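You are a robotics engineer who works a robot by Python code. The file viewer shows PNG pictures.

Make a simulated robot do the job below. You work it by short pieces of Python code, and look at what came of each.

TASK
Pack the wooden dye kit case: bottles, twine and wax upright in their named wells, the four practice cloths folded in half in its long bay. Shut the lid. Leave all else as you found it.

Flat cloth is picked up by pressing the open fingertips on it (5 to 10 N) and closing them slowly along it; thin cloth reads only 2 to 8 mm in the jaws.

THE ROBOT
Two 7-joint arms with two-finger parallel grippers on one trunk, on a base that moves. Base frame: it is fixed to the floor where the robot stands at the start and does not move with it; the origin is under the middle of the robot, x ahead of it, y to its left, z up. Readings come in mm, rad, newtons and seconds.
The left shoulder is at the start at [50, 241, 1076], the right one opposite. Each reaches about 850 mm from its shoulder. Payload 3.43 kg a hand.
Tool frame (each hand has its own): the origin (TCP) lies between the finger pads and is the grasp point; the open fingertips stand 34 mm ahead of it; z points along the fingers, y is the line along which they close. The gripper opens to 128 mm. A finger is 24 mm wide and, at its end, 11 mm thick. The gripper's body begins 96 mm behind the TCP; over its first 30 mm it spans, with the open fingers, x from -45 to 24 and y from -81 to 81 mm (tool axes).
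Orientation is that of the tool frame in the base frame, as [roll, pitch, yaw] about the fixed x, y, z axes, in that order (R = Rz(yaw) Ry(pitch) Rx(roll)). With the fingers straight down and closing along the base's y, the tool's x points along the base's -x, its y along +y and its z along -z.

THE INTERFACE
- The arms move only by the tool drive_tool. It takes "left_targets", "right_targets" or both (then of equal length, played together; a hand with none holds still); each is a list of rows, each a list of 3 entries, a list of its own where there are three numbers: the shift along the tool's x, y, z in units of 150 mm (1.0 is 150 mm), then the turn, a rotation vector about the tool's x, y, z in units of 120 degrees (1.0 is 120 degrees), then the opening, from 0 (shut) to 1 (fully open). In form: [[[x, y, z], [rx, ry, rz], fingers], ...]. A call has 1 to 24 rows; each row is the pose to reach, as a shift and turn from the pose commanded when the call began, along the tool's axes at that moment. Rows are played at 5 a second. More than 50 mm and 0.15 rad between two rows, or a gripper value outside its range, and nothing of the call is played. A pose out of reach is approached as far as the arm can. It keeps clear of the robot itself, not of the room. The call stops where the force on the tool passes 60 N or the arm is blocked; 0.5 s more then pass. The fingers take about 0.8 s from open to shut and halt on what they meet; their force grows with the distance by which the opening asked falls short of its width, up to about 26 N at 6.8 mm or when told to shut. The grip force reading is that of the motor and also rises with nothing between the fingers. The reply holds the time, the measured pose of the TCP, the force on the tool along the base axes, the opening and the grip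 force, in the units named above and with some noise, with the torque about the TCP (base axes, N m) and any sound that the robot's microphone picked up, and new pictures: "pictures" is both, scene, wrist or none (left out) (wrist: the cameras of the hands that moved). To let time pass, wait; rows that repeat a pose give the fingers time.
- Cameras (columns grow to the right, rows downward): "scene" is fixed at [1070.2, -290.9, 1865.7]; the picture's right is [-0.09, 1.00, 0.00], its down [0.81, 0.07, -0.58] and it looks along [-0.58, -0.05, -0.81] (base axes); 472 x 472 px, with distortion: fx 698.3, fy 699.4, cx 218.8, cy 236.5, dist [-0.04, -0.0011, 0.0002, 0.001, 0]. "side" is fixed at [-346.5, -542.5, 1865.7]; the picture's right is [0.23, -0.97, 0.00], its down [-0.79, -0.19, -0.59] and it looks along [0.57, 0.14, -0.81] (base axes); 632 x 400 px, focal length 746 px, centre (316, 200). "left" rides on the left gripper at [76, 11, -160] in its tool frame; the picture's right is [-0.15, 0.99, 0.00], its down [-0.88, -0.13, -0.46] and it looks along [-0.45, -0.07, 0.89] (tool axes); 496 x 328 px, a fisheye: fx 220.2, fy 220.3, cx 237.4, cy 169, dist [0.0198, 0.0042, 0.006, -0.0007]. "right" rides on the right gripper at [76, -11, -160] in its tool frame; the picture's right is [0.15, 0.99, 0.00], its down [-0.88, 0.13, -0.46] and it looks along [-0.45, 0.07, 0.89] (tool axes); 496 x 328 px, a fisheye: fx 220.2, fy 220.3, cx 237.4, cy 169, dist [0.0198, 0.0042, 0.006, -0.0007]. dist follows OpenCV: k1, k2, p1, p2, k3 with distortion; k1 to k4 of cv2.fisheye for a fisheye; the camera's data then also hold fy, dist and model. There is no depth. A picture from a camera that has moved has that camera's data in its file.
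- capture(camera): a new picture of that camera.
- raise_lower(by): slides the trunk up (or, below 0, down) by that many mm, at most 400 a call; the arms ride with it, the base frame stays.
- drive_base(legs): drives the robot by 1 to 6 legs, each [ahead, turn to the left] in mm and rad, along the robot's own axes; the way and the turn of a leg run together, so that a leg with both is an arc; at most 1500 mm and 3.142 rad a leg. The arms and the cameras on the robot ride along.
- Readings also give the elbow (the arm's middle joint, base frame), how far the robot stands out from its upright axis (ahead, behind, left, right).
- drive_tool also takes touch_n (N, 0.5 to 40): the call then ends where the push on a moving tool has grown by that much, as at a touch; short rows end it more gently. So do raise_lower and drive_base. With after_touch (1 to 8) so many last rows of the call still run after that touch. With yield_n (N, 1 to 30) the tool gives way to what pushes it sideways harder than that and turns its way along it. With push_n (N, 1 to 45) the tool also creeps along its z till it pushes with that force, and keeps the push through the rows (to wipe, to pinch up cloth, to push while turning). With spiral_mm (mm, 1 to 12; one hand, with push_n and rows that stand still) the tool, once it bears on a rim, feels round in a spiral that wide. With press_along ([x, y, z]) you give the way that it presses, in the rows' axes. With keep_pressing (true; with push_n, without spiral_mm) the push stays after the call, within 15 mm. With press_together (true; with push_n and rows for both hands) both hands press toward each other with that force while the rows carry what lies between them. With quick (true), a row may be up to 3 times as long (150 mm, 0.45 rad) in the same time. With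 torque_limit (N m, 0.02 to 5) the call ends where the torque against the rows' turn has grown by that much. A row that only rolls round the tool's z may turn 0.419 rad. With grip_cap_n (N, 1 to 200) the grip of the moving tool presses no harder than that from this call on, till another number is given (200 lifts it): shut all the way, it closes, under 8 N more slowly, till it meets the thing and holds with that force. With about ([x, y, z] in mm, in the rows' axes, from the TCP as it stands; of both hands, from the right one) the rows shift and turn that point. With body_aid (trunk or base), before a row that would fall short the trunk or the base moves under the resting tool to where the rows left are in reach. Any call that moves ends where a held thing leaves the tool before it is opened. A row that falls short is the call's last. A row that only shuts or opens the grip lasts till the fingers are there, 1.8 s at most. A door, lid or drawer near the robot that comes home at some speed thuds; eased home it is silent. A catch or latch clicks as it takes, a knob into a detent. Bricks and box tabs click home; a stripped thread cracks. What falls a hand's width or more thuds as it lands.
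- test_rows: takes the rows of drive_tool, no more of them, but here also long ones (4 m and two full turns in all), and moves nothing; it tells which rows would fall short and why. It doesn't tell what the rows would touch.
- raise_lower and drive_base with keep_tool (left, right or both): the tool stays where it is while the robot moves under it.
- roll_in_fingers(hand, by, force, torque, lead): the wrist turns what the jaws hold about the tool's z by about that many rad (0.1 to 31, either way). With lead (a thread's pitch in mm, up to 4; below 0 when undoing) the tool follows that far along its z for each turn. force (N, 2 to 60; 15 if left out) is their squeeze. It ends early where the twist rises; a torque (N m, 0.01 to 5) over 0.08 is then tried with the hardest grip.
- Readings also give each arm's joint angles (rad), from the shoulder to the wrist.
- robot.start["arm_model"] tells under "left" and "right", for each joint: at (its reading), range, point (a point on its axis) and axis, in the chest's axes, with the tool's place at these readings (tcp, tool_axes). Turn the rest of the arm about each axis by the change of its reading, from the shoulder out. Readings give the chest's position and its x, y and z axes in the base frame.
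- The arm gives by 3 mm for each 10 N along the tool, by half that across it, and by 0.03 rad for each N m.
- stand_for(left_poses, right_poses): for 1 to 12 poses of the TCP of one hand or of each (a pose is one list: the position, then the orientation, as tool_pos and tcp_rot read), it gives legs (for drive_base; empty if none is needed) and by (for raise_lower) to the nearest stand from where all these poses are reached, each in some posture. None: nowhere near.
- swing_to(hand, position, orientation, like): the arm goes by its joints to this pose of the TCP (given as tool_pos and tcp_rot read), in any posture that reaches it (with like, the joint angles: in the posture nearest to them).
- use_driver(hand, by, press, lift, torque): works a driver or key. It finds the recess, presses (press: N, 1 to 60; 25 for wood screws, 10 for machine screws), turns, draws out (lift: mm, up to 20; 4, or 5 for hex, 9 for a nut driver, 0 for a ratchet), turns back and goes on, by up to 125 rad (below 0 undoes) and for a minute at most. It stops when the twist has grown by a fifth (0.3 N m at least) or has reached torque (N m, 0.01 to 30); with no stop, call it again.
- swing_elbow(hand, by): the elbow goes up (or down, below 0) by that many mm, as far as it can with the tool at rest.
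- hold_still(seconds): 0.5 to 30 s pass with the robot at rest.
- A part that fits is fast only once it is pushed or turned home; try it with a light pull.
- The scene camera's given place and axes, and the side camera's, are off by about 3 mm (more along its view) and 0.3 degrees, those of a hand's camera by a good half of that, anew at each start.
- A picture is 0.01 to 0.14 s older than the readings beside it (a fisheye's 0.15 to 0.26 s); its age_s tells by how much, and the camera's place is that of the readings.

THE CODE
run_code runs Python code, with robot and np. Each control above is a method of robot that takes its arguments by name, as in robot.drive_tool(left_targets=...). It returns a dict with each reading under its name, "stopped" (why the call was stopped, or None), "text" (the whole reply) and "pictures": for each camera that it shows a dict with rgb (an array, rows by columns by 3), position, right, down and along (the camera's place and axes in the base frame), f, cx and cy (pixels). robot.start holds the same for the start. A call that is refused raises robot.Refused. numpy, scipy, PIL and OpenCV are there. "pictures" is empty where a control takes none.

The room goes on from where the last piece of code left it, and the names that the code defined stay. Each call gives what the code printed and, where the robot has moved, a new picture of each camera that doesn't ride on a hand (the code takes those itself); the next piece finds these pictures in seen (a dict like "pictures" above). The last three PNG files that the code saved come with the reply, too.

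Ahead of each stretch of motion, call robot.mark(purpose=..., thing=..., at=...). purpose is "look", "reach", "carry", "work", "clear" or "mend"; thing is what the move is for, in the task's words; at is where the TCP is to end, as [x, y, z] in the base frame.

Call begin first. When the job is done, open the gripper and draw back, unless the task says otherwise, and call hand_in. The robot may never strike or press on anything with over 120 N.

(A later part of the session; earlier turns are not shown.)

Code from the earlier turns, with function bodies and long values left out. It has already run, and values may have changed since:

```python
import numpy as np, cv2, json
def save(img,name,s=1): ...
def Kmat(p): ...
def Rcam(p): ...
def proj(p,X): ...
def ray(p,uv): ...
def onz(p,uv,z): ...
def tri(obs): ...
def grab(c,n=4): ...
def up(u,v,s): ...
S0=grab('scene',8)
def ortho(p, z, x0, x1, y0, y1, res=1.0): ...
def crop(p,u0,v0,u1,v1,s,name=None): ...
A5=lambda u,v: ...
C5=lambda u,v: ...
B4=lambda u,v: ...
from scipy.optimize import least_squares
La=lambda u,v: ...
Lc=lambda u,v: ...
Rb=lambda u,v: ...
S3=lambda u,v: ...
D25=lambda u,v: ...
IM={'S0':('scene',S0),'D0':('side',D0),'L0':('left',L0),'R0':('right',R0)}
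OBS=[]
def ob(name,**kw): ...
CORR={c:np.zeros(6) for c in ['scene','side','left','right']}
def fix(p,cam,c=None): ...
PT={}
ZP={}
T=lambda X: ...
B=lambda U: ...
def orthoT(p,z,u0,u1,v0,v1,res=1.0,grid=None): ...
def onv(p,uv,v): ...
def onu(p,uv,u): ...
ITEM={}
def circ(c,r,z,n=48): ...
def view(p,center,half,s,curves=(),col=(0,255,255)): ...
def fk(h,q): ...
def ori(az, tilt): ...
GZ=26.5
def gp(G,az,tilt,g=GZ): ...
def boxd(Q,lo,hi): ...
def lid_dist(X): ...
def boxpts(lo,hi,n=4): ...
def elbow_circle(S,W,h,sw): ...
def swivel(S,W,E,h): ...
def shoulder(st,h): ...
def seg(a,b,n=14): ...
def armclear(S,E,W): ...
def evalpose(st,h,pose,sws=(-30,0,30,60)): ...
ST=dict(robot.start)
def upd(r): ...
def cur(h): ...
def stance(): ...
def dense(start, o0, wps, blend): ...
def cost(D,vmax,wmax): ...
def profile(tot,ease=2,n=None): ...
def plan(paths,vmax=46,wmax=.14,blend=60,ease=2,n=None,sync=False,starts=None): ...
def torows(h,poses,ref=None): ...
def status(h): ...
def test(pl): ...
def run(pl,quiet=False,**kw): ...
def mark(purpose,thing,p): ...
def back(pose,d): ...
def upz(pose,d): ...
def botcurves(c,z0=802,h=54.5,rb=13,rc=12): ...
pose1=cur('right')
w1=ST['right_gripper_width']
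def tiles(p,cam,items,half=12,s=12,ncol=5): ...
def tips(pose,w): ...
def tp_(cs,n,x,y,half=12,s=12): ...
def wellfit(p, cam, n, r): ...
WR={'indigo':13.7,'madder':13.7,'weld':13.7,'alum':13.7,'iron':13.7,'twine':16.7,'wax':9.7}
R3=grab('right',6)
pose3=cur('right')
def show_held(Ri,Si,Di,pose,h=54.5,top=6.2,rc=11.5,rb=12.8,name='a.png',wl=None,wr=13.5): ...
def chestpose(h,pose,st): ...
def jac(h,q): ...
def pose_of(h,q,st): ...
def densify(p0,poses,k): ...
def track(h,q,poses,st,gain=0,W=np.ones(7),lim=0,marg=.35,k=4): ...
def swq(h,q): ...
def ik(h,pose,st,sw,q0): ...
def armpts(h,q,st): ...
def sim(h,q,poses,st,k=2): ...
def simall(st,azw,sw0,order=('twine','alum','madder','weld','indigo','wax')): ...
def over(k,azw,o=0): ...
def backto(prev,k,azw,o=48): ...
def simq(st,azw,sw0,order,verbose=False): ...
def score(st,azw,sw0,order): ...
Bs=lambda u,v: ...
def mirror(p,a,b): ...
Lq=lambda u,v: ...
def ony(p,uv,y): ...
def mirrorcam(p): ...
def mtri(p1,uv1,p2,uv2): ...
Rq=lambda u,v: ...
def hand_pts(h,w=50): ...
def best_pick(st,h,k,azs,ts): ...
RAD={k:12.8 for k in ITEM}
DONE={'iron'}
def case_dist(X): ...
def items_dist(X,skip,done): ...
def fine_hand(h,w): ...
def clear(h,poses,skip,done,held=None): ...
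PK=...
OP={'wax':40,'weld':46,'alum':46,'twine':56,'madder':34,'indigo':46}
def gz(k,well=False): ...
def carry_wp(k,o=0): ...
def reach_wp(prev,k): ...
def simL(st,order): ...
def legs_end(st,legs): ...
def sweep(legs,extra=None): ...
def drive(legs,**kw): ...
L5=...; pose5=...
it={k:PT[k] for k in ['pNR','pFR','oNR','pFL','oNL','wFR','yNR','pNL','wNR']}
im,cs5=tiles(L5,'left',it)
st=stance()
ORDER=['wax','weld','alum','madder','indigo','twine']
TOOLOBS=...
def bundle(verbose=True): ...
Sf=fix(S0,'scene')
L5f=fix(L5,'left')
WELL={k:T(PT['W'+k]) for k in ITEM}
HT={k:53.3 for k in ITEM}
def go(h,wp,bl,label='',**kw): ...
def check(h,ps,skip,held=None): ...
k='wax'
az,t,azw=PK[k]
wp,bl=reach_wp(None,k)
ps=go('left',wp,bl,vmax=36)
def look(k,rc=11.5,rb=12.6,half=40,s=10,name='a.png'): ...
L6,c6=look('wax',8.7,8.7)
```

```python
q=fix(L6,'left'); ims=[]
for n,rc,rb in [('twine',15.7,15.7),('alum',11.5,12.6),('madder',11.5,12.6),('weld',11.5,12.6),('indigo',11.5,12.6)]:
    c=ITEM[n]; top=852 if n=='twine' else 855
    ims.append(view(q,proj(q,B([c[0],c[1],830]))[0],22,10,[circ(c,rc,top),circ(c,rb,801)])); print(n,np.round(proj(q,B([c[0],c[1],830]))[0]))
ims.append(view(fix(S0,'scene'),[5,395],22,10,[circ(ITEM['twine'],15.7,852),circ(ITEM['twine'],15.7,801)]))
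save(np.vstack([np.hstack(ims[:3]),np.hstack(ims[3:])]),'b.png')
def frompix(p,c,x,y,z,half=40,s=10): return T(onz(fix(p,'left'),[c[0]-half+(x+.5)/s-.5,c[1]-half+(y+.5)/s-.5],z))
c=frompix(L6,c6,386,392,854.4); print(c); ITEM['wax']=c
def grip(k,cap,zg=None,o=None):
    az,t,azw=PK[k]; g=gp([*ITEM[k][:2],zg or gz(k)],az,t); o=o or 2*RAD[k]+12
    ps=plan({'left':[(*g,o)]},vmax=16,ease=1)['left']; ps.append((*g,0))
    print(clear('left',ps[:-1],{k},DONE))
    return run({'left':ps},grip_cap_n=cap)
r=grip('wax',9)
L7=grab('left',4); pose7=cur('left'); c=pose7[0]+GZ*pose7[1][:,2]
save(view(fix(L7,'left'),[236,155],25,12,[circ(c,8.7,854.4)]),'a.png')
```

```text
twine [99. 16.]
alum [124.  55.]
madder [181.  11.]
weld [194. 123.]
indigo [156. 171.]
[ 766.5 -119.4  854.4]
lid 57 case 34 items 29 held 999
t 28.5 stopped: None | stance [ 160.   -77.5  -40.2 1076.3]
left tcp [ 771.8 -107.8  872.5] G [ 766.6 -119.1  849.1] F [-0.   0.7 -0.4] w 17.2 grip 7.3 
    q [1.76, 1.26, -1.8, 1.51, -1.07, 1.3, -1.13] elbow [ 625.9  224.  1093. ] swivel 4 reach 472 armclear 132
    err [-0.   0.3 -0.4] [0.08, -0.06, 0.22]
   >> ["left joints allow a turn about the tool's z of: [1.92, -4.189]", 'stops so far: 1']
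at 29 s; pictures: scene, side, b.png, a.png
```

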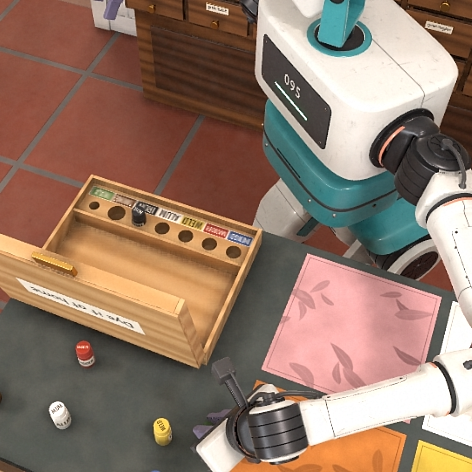

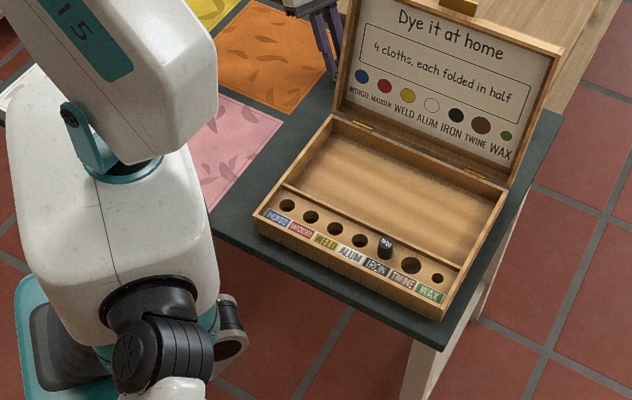

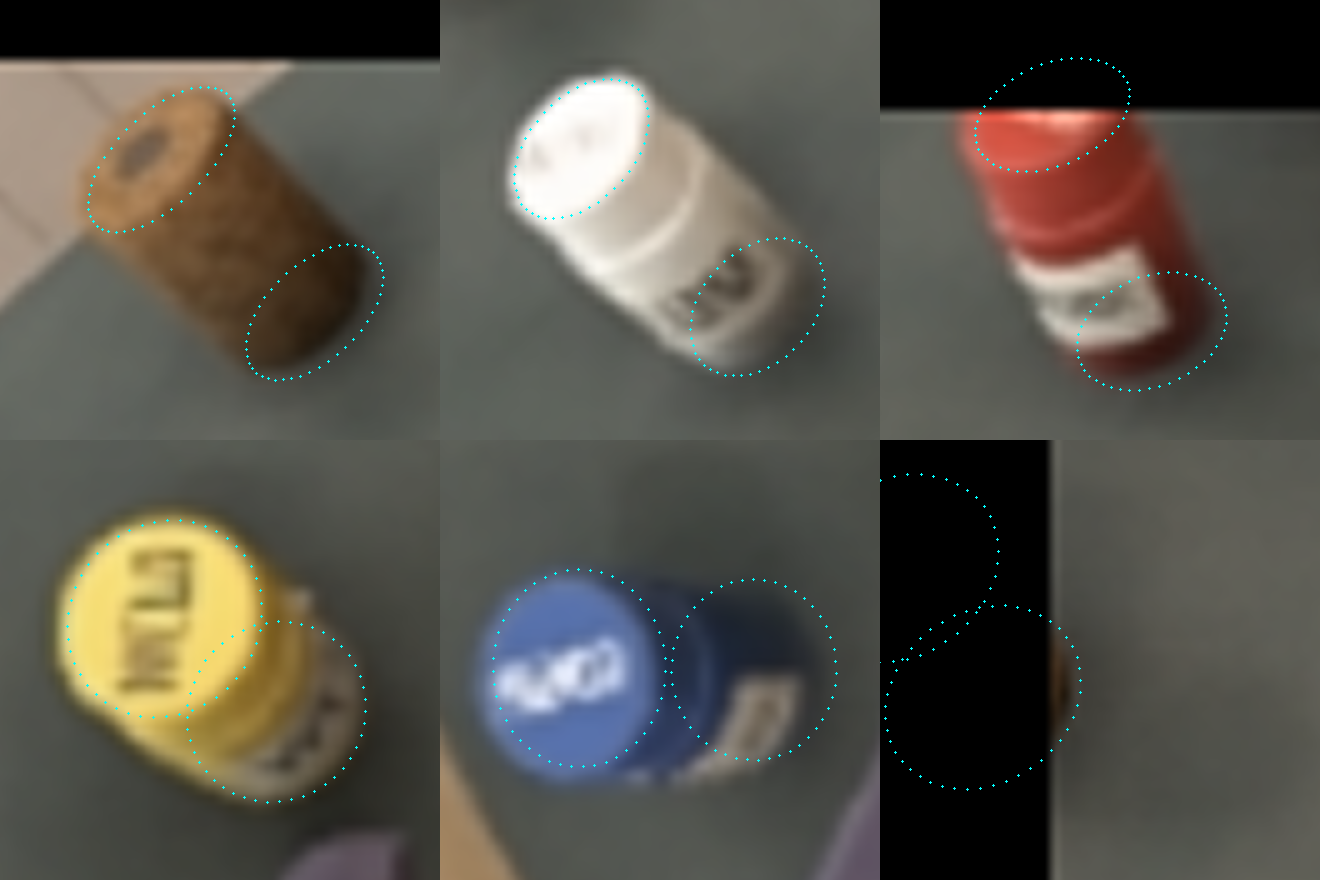

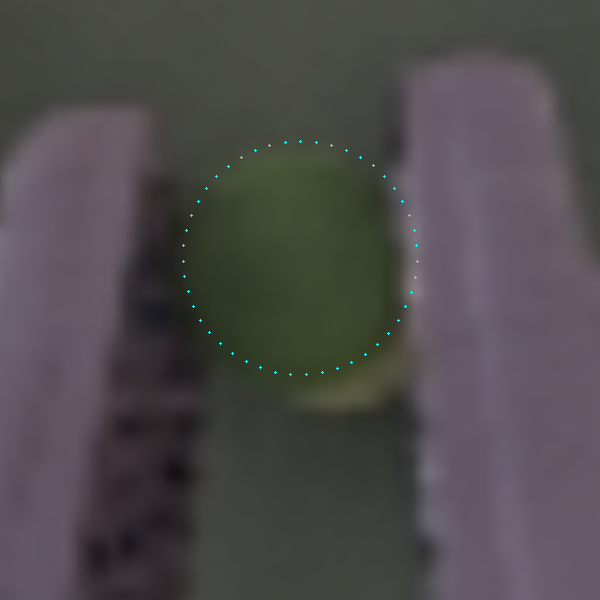

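```python
ITEM['twine']=np.array([838.5,-468,853.]); HT['twine']=52.5; ITEM['indigo']=np.array([865.8,-160.0,855]); ITEM['weld']=np.array([791.6,-185.2,855])
def carry(k,vmax=46):
    wp,bl=carry_wp(k); ps=go('left',wp,bl,vmax=vmax)
    if check('left',ps,{k},k) and len(ps)<=24:
        mark('carry',k if k in('wax','twine') else k+' bottle',gp([*WELL[k][:2],gz(k,True)],PK[k][2],PK[k][1])[0])
        return run({'left':ps})
def align(k,rc=11.5,rb=12.6):
    p=grab('left',6); S=grab('scene',5); D=grab('side',5); ps=cur('left'); ds=[]
    for n in WR:
        if n==k or n in DONE: continue
        f=wellfit(p,'left',n,WR[n])
        if f and f[2]>=40 and f[3]<.35: ds.append(f[0]-WELL[n]); print('  ',n,ds[-1],round(f[1],2),f[2],round(f[3],2))
    c=ps[0]+GZ*ps[1][:,2]; top=c[2]+ITEM[k][2]-GZ_AT; cur_=[circ(c,rc,top),circ(c,rb,top-54)]
    ims=[view(fix(p,'left'),[236,155],25,10,cur_)]
    for pp,cam in((S,'scene'),(D,'side')):
        q=fix(pp,cam); ims.append(view(q,proj(q,B(c-[0,0,25]))[0],25,10,cur_+[circ(WELL[k],WR[k]-.2,WELL[k][2])]))
    full=cv2.resize(p['rgb'],None,fx=1500/496,fy=1500/496,interpolation=cv2.INTER_CUBIC)[:700]
    save(np.vstack([np.hstack(ims),full]),'h.png'); print('G',c,'well',WELL[k]); return p,ps
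GZ_AT=849.1
r=carry('wax')
L8,pose8=align('wax',8.7,8.7)
```

```text
n=16 arm 78 hand 45 lim 0.26(j4) sw -7..17 end 17 err 0 | lid 45 case 35 items 39 held 26 [1.86, 0.15, -1.76, 1.59, -1.49, 0.97, 0.43]
every row is in reach
t 32.1 stopped: None | stance [ 160.   -77.5  -40.1 1077.2]
left tcp [ 443.5 -473.1  913.4] G [ 441.4 -485.4  890. ] F [-0.9  0.9 -0.6] w 17.0 grip 7.3 
    q [1.87, 0.14, -1.78, 1.6, -1.48, 0.96, 0.43] elbow [ 596.5  -98.4 1164. ] swivel 18 reach 454 armclear 80
    err [-1.4  0.7 -0.5] [-0.03, -0.08, -0.25]
   >> ["left joints allow a turn about the tool's z of: [3.316, -2.618]", 'stops so far: 1']
G [ 441.4 -485.4  890. ] well [ 442.8 -486.1  830.8]
at 32 s; pictures: scene, side, h.png
```

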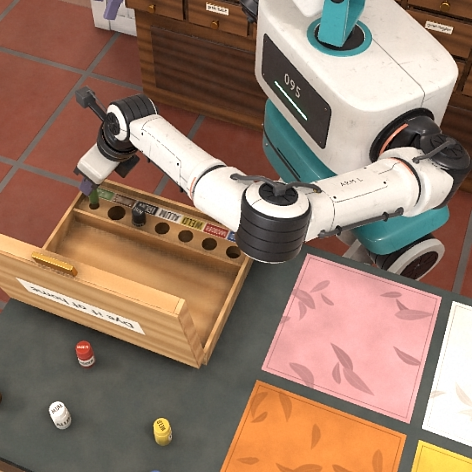

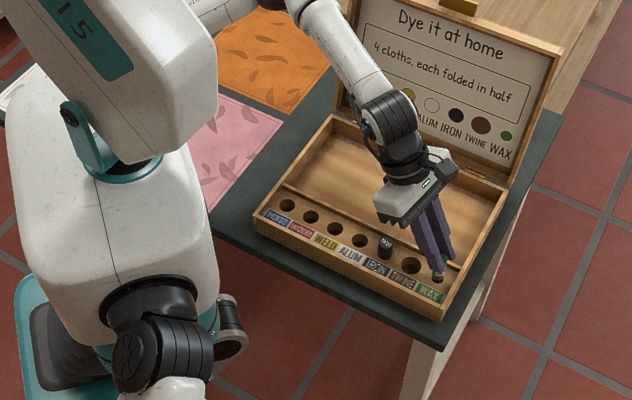

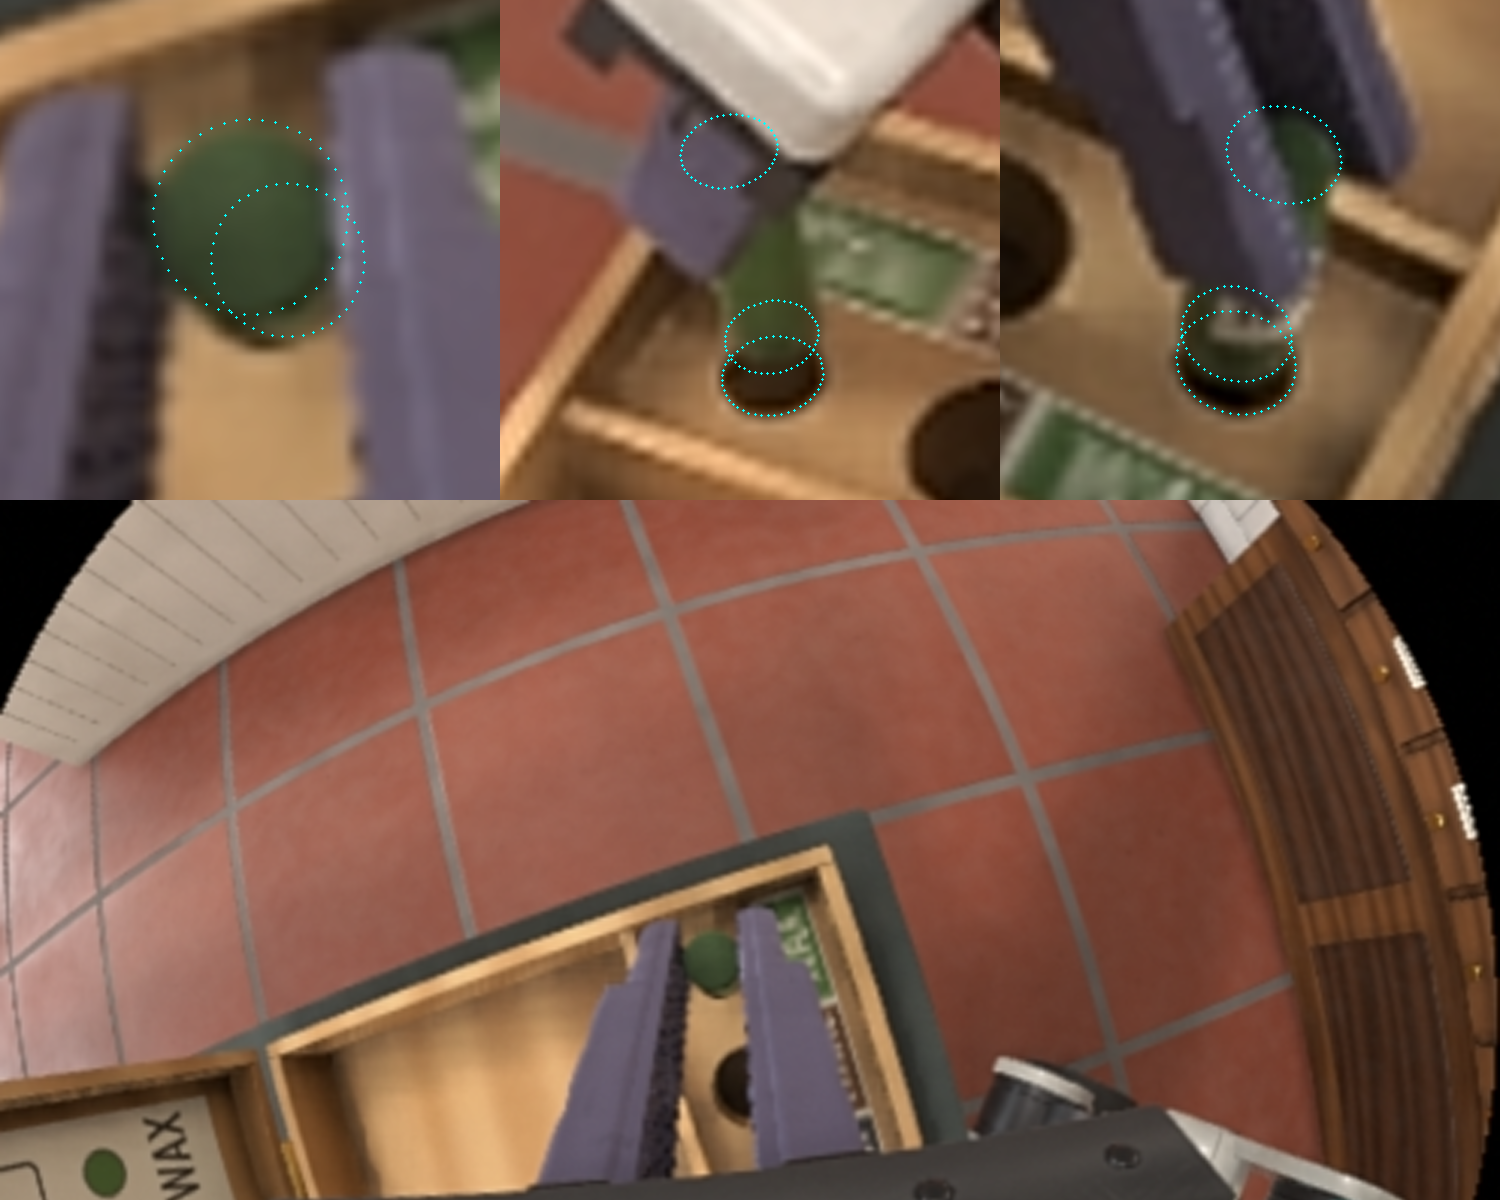

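```python
q=fix(L8,'left'); c=pose8[0]+GZ*pose8[1][:,2]
im=view(q,[245,160],50,12,[circ(WELL['twine'],16.5,830.8),circ(WELL['wax'],9.5,830.8),circ(c,8.7,c[2]+5.3),np.array([PT['cFR']])])
save(im,'a.png')
```

```text
at 32 s; pictures: a.png
```

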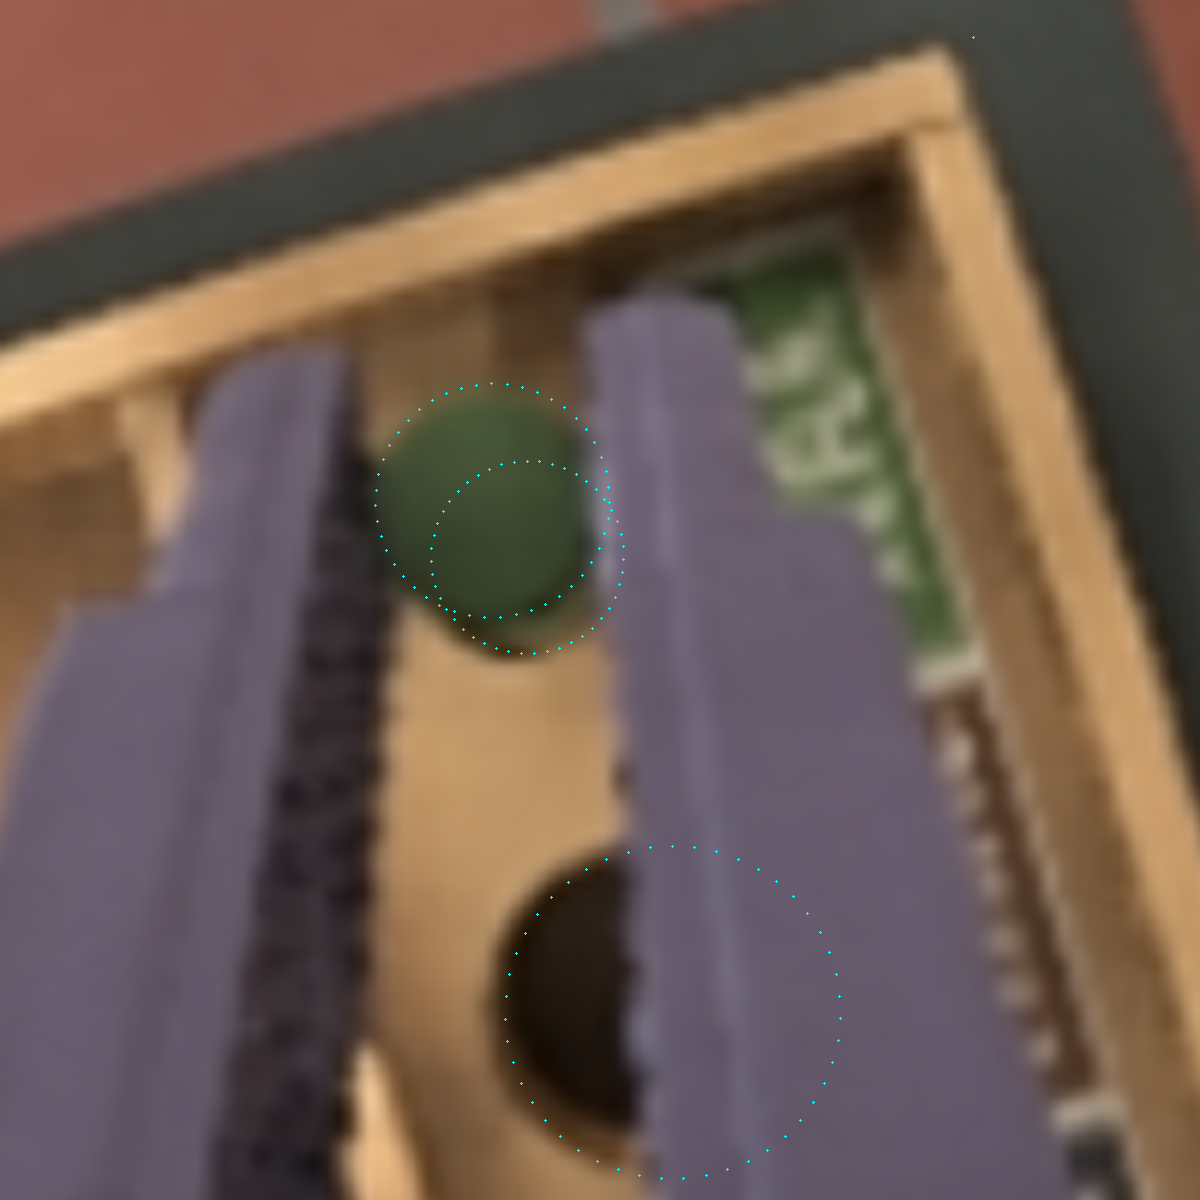

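```python
def insert(k,du,dv,extra=1.0,touch=6):
    p,R=cur('left'); G=p+GZ*R[:,2]; D=G[2]-(GZ_AT+6-extra); R=ori(PK[k][2],PK[k][1])
    n=int(np.ceil(D/5)); ds=np.linspace(0,D,n+1)[1:]
    rows=[(G+[du,dv,-d]-GZ*R[:,2],R,0) for d in ds]
    r=run({'left':rows},touch_n=touch); p,R=cur('left'); print('depth below table pick: %.1f (seated = +6)'%((p+GZ*R[:,2])[2]-GZ_AT)); return r
r=insert('wax',1.6,-.8)
L9,pose9=align('wax',8.7,8.7)
```

```text
t 34.0 stopped: None | stance [ 160.   -77.5  -40.1 1077.3]
left tcp [ 445.8 -474.4  878.5] G [ 443.6 -486.7  855.1] F [-0.7  1.   2.1] w 17.0 grip 7.7 
    q [1.81, 0.14, -1.82, 1.6, -1.55, 0.9, 0.46] elbow [ 599. -103. 1147.] swivel 18 reach 454 armclear 71
    err [ 0.7 -0.5  1. ] [-0.09, -0.07, -0.14]
   >> ["left joints allow a turn about the tool's z of: [3.316, -2.618]", 'stops so far: 1']
depth below table pick: 6.0 (seated = +6)
G [ 443.6 -486.7  855.1] well [ 442.8 -486.1  830.8]
at 34 s; pictures: scene, side, h.png
```

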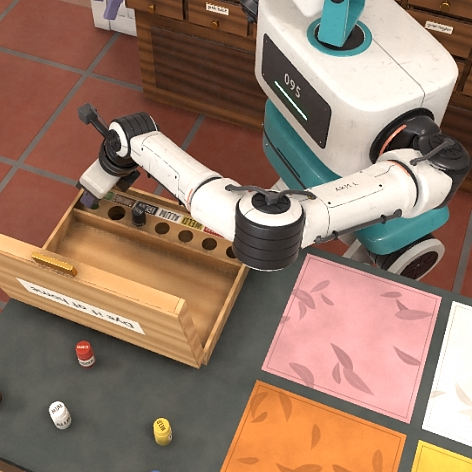

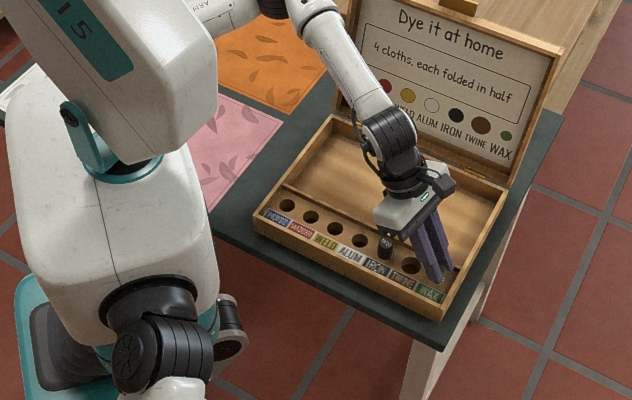

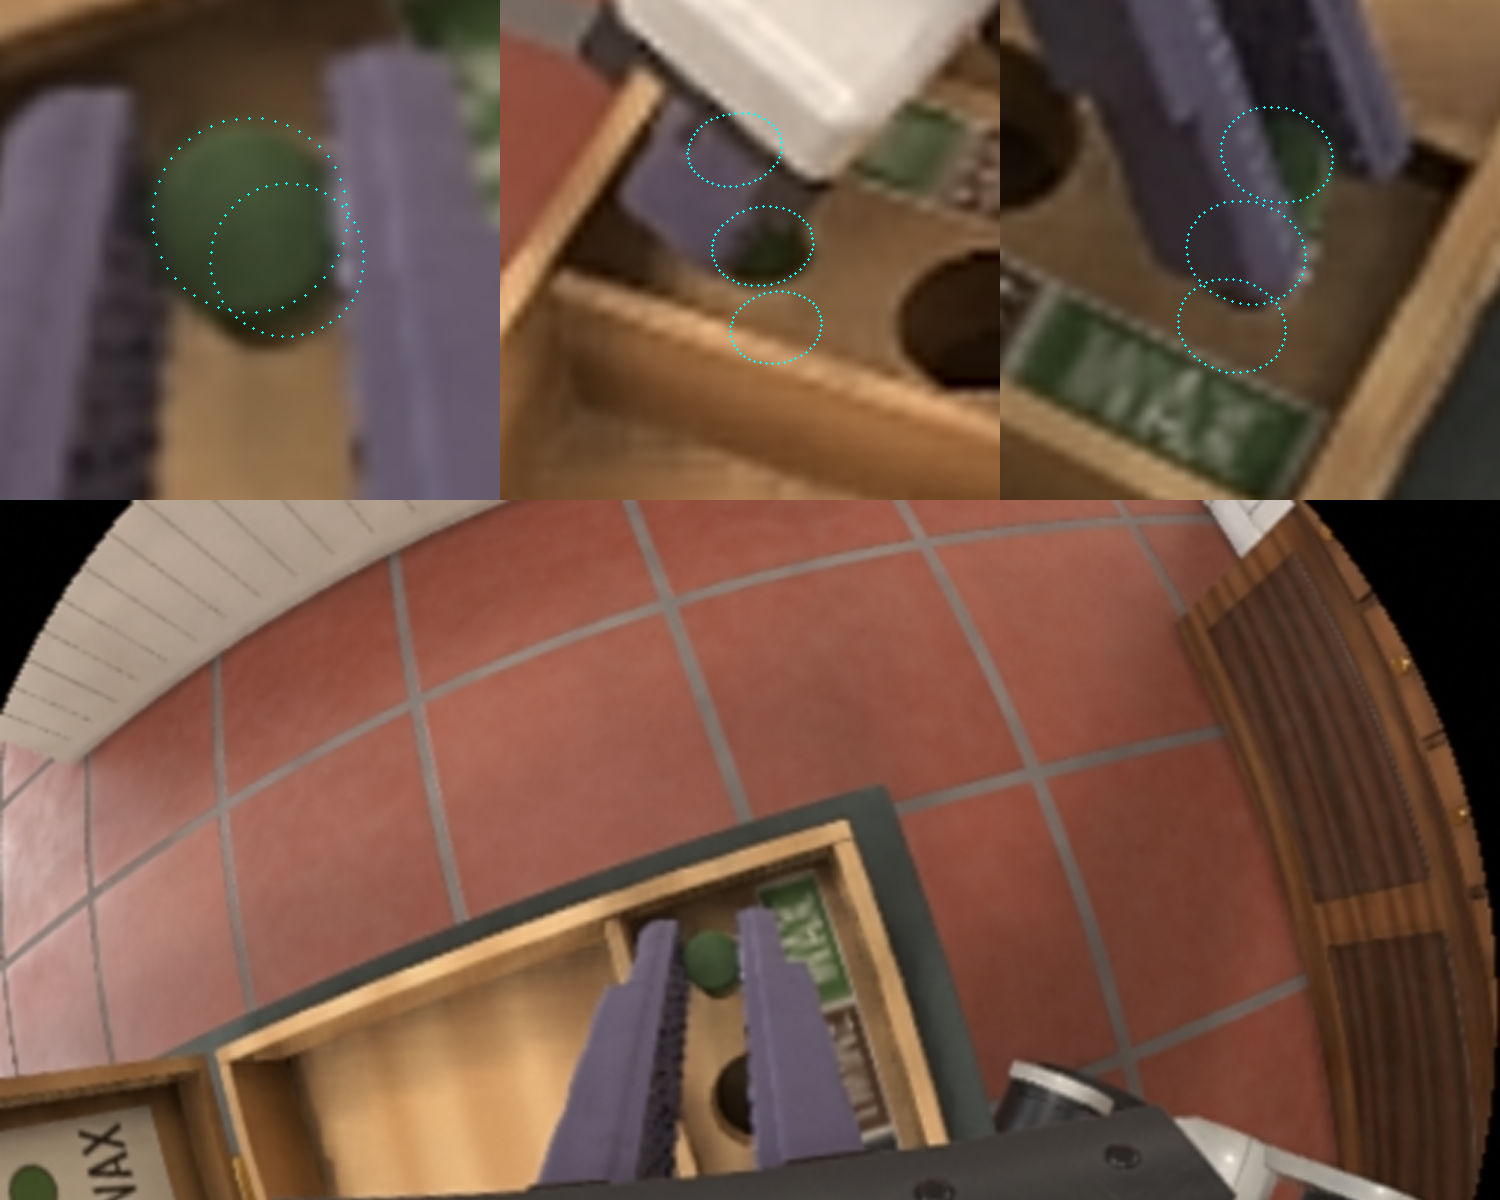

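```python
DONE.add('wax')
TOOLOBS.append(('L8',pose8,None,np.array([245-50+(484+.5)/12-.5,160-50+(508+.5)/12-.5]),[tuple(np.array([0,0,GZ])+pose8[1].T@[0,0,5.3])])); IM['L8']=('left',L8)
ob('cFR',L8=np.array([245-50+(945+.5)/12-.5,160-50+(44+.5)/12-.5])); ob('Wtwine',L8=proj(fix(L8,'left'),PT['Wtwine'])[0]+[-1.25,.15])
IM['L6']=('left',L6); ob('Iwax',L6=np.array([c6[0]-40+38.65-.5,c6[1]-40+39.25-.5])); ob('Iweld',L6=np.array([194-22+15.75-.5,123-22+(616.5-440)/10-.5]))
bundle(); WELL={k:T(PT['W'+k]) for k in ITEM}; print(WELL['weld'],WELL['wax'],T(PT['Iweld']),T(PT['iron']))
def release_and_reach(prev,k):
    p,R=cur('left'); o=2*RAD[prev]+10
    wp,bl=reach_wp(prev,k); ps=go('left',wp,bl); ps=[(a,b,max(c,o)) for a,b,c in ps]
    ps=[(p+[0,0,1.],R,o)]+ps
    if check('left',ps,{k,prev}) and len(ps)<=24:
        mark('reach',k+' bottle',gp([*ITEM[k][:2],gz(k)],*PK[k][:2])[0])
        return run({'left':ps})
r=release_and_reach('wax','weld')
L10,c10=look('weld')
```

```text
rms px 0.22206877523057067 tool [-1.1 -0.8 -1.4 -0.8 -0.1  0.5  0.8 -0.5]
scene [1.21, 0.73, -1.38, 0.24, -0.22, -0.11]
side [1.4, 0.08, -3.04, 0.01, -0.02, 0.11]
left [2.43, -1.15, 0.52, 0.04, -0.08, 0.1]
right [1.17, 0.95, 3.83, -0.02, 0.04, -0.11]
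   L0 [-0.19, -0.3, 0.1, -0.04, 0.02, 0.01]
   R0 [0.49, 0.6, -0.12, 0.05, -0.01, -0.05]
   R1 [0.72, -0.31, 0.02, -0.08, -0.01, -0.0]
   L5 [0.04, 0.31, 0.11, 0.09, -0.02, 0.02]
   R3 [0.39, 0.2, 0.32, 0.02, -0.03, 0.01]
   L8 [0.73, -0.13, -0.21, -0.01, -0.04, -0.02]
   L6 [0.14, 0.28, 0.06, 0.02, -0.01, 0.0]
[ 443.1 -297.8  830.2] [ 443.2 -486.2  830.2] [ 791.3 -184.7  854.1] [ 538.7 -119.6  854.7]
n=19 arm 71 hand 31 lim 0.24(j4) sw -7..18 end 6 err 0 | lid 31 case 0 items 29 held 999 [1.82, 1.03, -1.82, 1.27, -0.97, 1.33, -1.14]
every row is in reach
t 38.3 stopped: None | stance [ 160.   -77.4  -40.1 1076.9]
left tcp [ 796.1 -171.   912.6] G [ 790.5 -183.   889.7] F [-0.9  1.7  0. ] w 46.2 grip 0.1 
    q [1.81, 1.04, -1.81, 1.28, -0.97, 1.34, -1.14] elbow [ 649.9  162.3 1113. ] swivel 5 reach 514 armclear 102
    err [-1.1  2.2 -0.3] [0.04, 0.29, 0.16]
   >> ["left joints allow a turn about the tool's z of: [1.92, -4.363]", 'stops so far: 1']
at 38 s; pictures: scene, side, a.png
```

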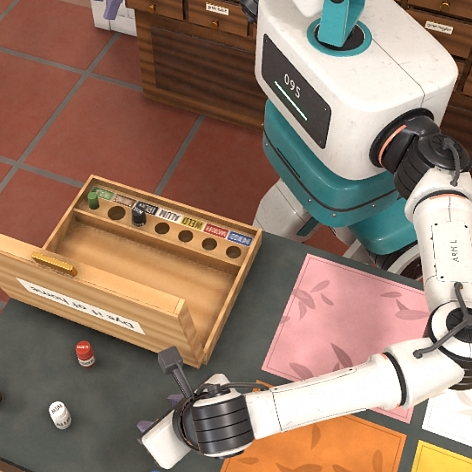

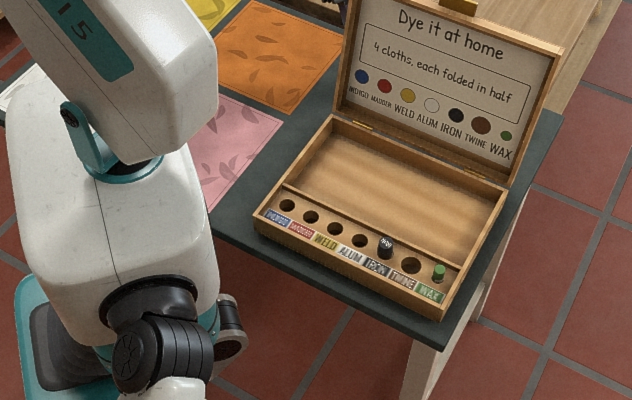

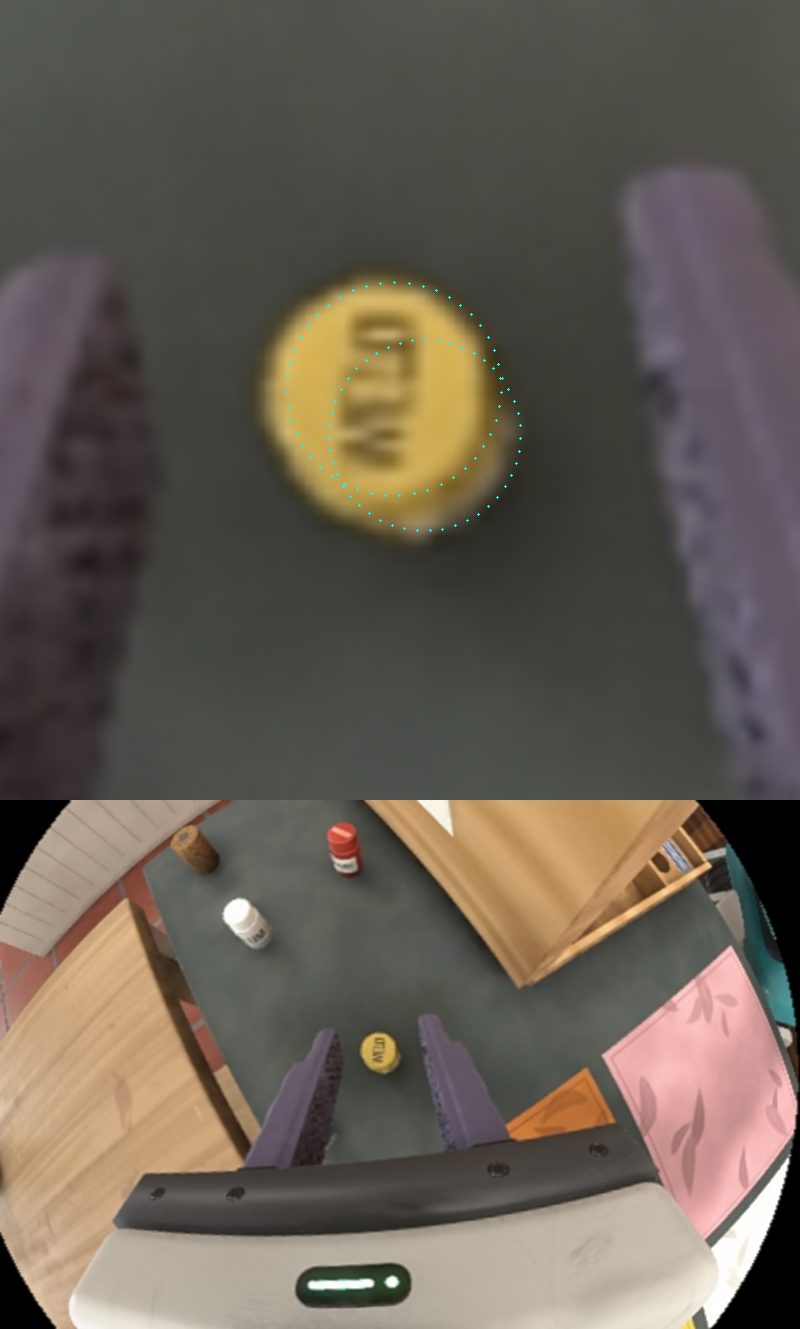

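```python
def case_dist(X):
    bx=[([387,-519.5,800],[395,-170.5,846.5]),([644,-519.5,800],[652.5,-170.5,846.5]),([387,-178.5,800],[652,-170.5,846.5]),([387,-519.5,800],[652,-511,846.5]),([466,-519,800],[472,-171,841]),([387,-519,800],[470,-171,830.5]),([387,-519,800],[650,-171,806.5]),([357,-545,772],[912,452,800.5])]
    return np.min([boxd(X,a,b) for a,b in bx],0)
def items_dist(X,skip,done):
    d=np.full(len(X),999.)
    for k in ITEM:
        if k in skip: continue
        c=WELL[k] if k in done else ITEM[k]; top=(806.5 if k in done else 800.5)+HT[k]
        a=np.hypot(X[:,0]-c[0],X[:,1]-c[1])-RAD[k]; b=X[:,2]-top
        d=np.minimum(d,np.where((a>0)&(b>0),np.hypot(a,b),np.maximum(a,b)))
    return d
HT={k:54.3 for k in ITEM}; HT['twine']=52.5
def gz(k,well=False): return (806.5 if well else 800.5)+HT[k]-5
ITEM['weld']=frompix(L10,c10,377,388,854.7); print(ITEM['weld'])
r=grip('weld',14); p,R=cur('left'); GZ_AT=(p+GZ*R[:,2])[2]
if 21<ST['left_gripper_width']<26:
    r=carry('weld'); L11,pose11=align('weld')
```

```text
[ 793.1 -186.2  854.7]
lid 33 case 37 items 27 held 999
t 40.8 stopped: None | stance [ 160.   -77.5  -40.2 1076.9]
left tcp [ 798.7 -174.3  872.4] G [ 793.2 -186.3  849.4] F [-1.5  0.5  1.4] w 24.1 grip 12.6 
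    q [1.73, 1.03, -1.82, 1.27, -0.98, 1.26, -1.18] elbow [ 652.   158.8 1099. ] swivel 8 reach 514 armclear 104
    err [ 0.  -0.1 -0.3] [0.07, -0.06, 0.22]
   >> ["left joints allow a turn about the tool's z of: [1.745, -4.363]", 'stops so far: 1']
n=15 arm 90 hand 32 lim 0.27(j4) sw -6..13 end 13 err 0 | lid 32 case 37 items 39 held 51 [1.92, 0.74, -1.8, 2.19, -1.31, 0.91, -0.09]
every row is in reach
t 44.2 stopped: None | stance [ 160.   -77.6  -40.1 1077.6]
left tcp [ 449.6 -286.5  913.3] G [ 442.  -297.2  890.3] F [-0.   0.7  0.6] w 24.1 grip 12.6 
    q [1.93, 0.73, -1.82, 2.19, -1.3, 0.9, -0.09] elbow [ 653.6   74.6 1159. ] swivel 13 reach 314 armclear 119
    err [-1.   0.5 -0.4] [0.27, 0.03, 0.14]
   >> ["left joints allow a turn about the tool's z of: [2.967, -4.014]", 'stops so far: 1']
   twine [0.  4.6 0. ] 16.13 41 0.14
G [ 442.  -297.2  890.3] well [ 443.1 -297.8  830.2]
at 44 s; pictures: scene, side, h.png
```

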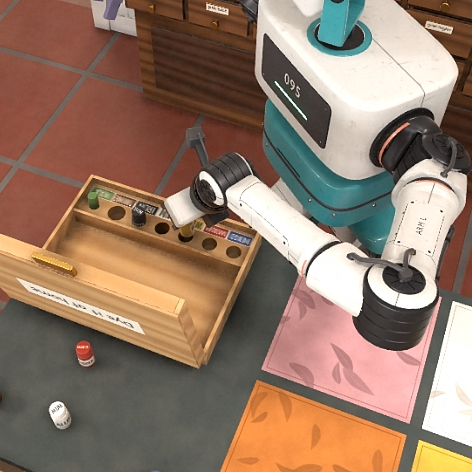

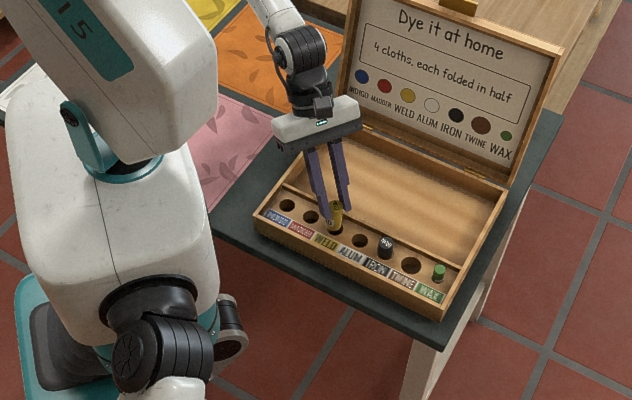

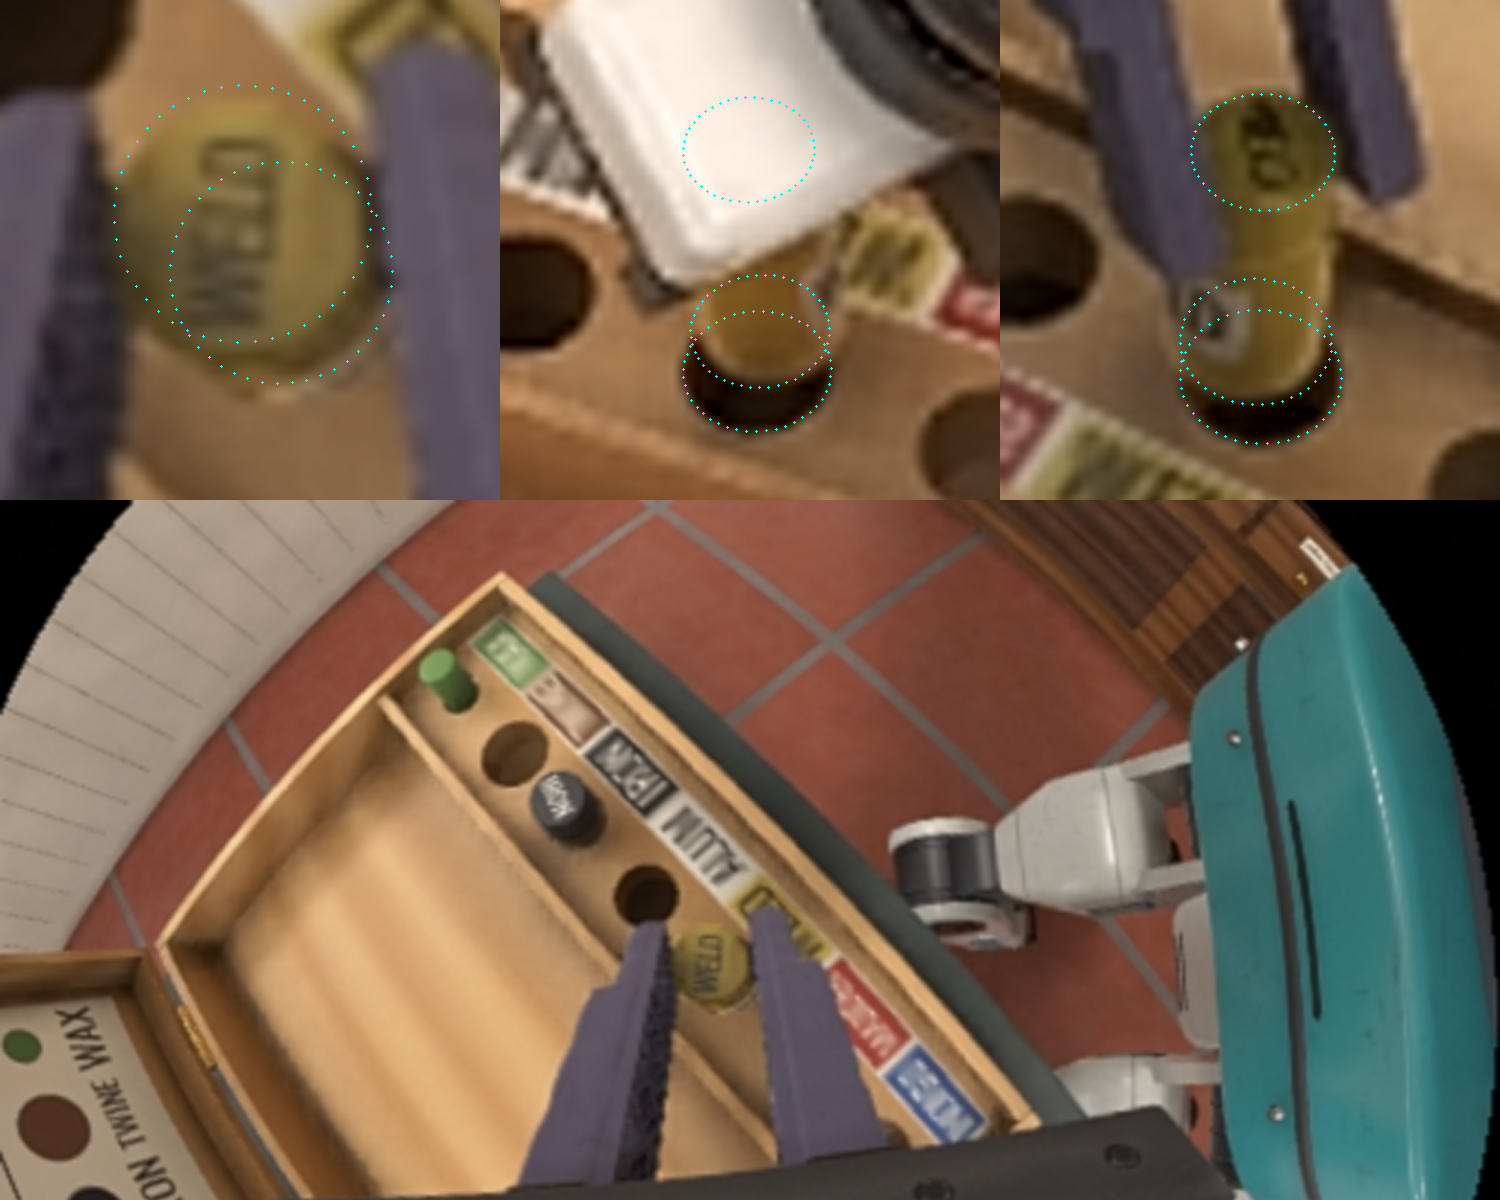

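```python
def detail(p,ps,k,rc=11.5,center=(232,150),half=45,s=12,top=None):
    q=fix(p,'left'); c=ps[0]+GZ*ps[1][:,2]; top=c[2]+ITEM[k][2]-GZ_AT
    cur_=[circ(WELL[n],WR[n]-.2,WELL[n][2]) for n in WR if n not in DONE]+[circ(c,rc,top)]
    save(view(q,center,half,s,cur_),'a.png')
    return lambda x,y,z=top: T(onz(q,[center[0]-half+(x+.5)/s-.5,center[1]-half+(y+.5)/s-.5],z))
f=detail(L11,pose11,'weld')
for n in ['alum']: print(wellfit(L11,'left',n,WR[n]),WELL[n])
```

```text
(array([ 443. , -343.3,  830.2]), np.float64(13.094506222501401), 46, 0.4718102228063467, array([213.2, 130.4])) [ 443.1 -344.9  830.2]
at 44 s; pictures: a.png
```

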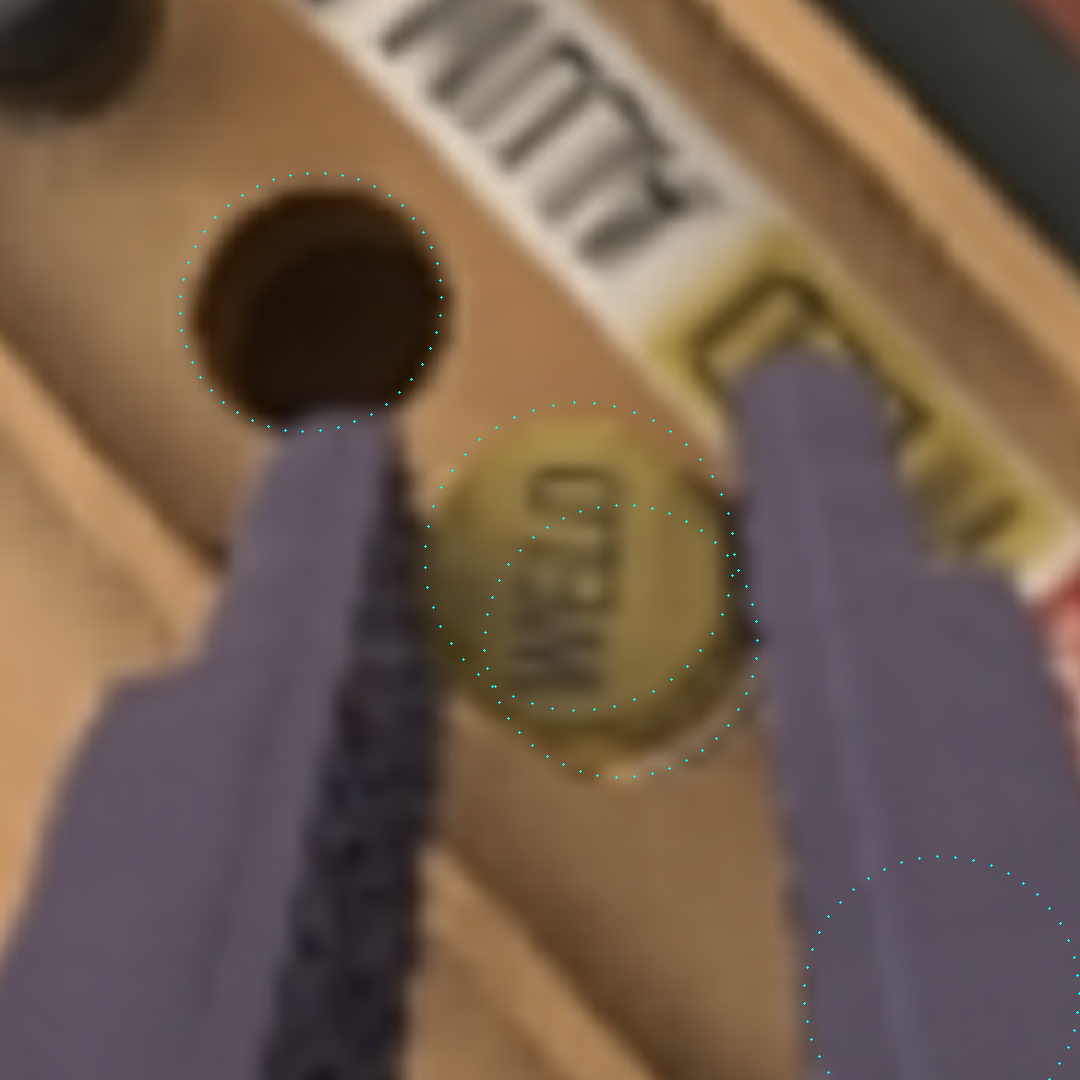

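```python
print(f(569,580))
r=insert('weld',-.2,-.5)
```

```text
[ 443.8 -296.3  895.6]
t 46.1 stopped: None | stance [ 159.9  -77.4  -40.1 1077.1]
left tcp [ 450.1 -287.2  878.4] G [ 442.5 -298.1  855.5] F [0.  0.5 3.2] w 24.1 grip 12.7 
    q [1.88, 0.72, -1.89, 2.2, -1.41, 0.82, -0.08] elbow [ 656.3   69.2 1147. ] swivel 15 reach 311 armclear 113
    err [ 0.6 -0.3  1. ] [-0.28, -0.26, -0.46]
   >> ["left joints allow a turn about the tool's z of: [2.967, -3.84]", 'stops so far: 1']
depth below table pick: 6.0 (seated = +6)
at 46 s; pictures: scene, side
```

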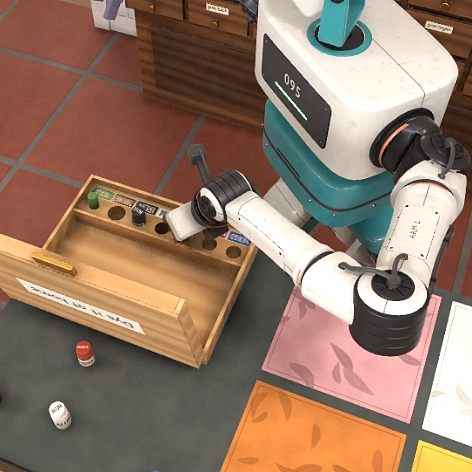

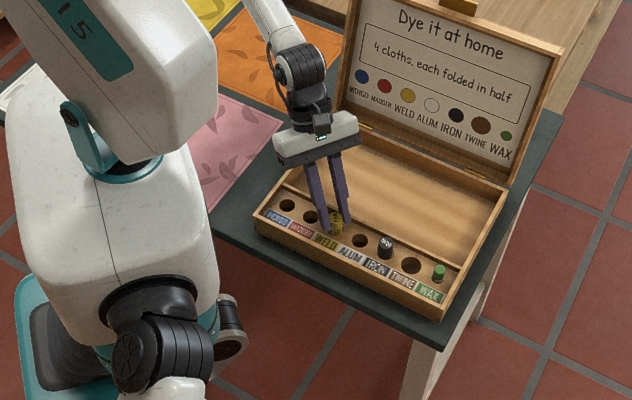

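```python
DONE.add('weld')
PK['alum']=(-100,40,-112); PK['madder']=(-128,54,-130)
def gz(k,well=False): return (806.5 if well else 800.5)+HT[k]-(2.5 if PK.get(k,(0,0))[1]>=38 else 4)
def presim(prev,k):
    h='left'; st=stance(); az,t,azw=PK[k]
    wp,bl=reach_wp(prev,k); ps=plan({h:wp},blend=bl)[h]; n1=len(ps)
    ps+=plan({h:[(*gp([*ITEM[k][:2],gz(k)],az,t),OP[k])]},vmax=16,starts={h:ps[-1][:2]})[h]
    ps=[(p,R,OP[k] if i>1 else 34) for i,(p,R,o) in enumerate(ps)]
    Q,s=sim(h,np.array(ST['left_joint angles']),ps,st); q=Q[-1]; print(' to  ',k,n1,s,'|',clear(h,ps,{k,prev},DONE),np.round(q,1).tolist())
    wp,bl=carry_wp(k); ps=plan({h:wp},blend=bl,starts={h:pose_of(h,q,st)})[h]; n1=len(ps)
    ps+=plan({h:[(*gp([*WELL[k][:2],gz(k,True)],azw,t),0)]},vmax=16,starts={h:ps[-1][:2]})[h]
    ps=[(p,R,0) for p,R,o in ps]; ps[-1]=(*ps[-1][:2],35)
    Q,s=sim(h,q,ps,st); q=Q[-1]; print(' from',k,n1,s,'|',clear(h,ps,{k},DONE,k),np.round(q,1).tolist())
presim('weld','alum')
r=release_and_reach('weld','alum')
L12,c12=look('alum')
```

```text
to   alum 18 n=23 arm 55 hand 49 lim 0.21(j4) sw -7..14 end 14 err 0 | lid 49 case 17 items 41 held 999 [1.7, 0.7, -1.9, 0.9, -0.8, 1.0, -1.0]
 from alum 20 n=25 arm 52 hand 46 lim 0.15(j4) sw -10..17 end 17 err 0 | lid 46 case 4 items 10 held 19 [1.9, 0.7, -2.0, 2.2, -1.8, 0.6, 0.4]
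n=19 arm 60 hand 49 lim 0.21(j4) sw -7..15 end 13 err 0 | lid 49 case 3 items 41 held 999 [1.74, 0.73, -1.87, 0.99, -0.79, 1.04, -1.0]
every row is in reach
t 50.3 stopped: None | stance [ 160.   -77.4  -40.1 1076.9]
left tcp [ 830.5 -309.9  908.3] G [ 827.4 -326.6  888. ] F [ 0.2  1.1 -1.5] w 46.0 grip 0.1 
    q [1.73, 0.74, -1.86, 0.99, -0.8, 1.05, -0.99] elbow [ 662.3   66.8 1110. ] swivel 12 reach 556 armclear 61
    err [-0.   1.5 -2. ] [0.06, 0.28, 0.09]
   >> ["left joints allow a turn about the tool's z of: [2.094, -4.189]", 'stops so far: 1']
at 50 s; pictures: scene, side, a.png
```

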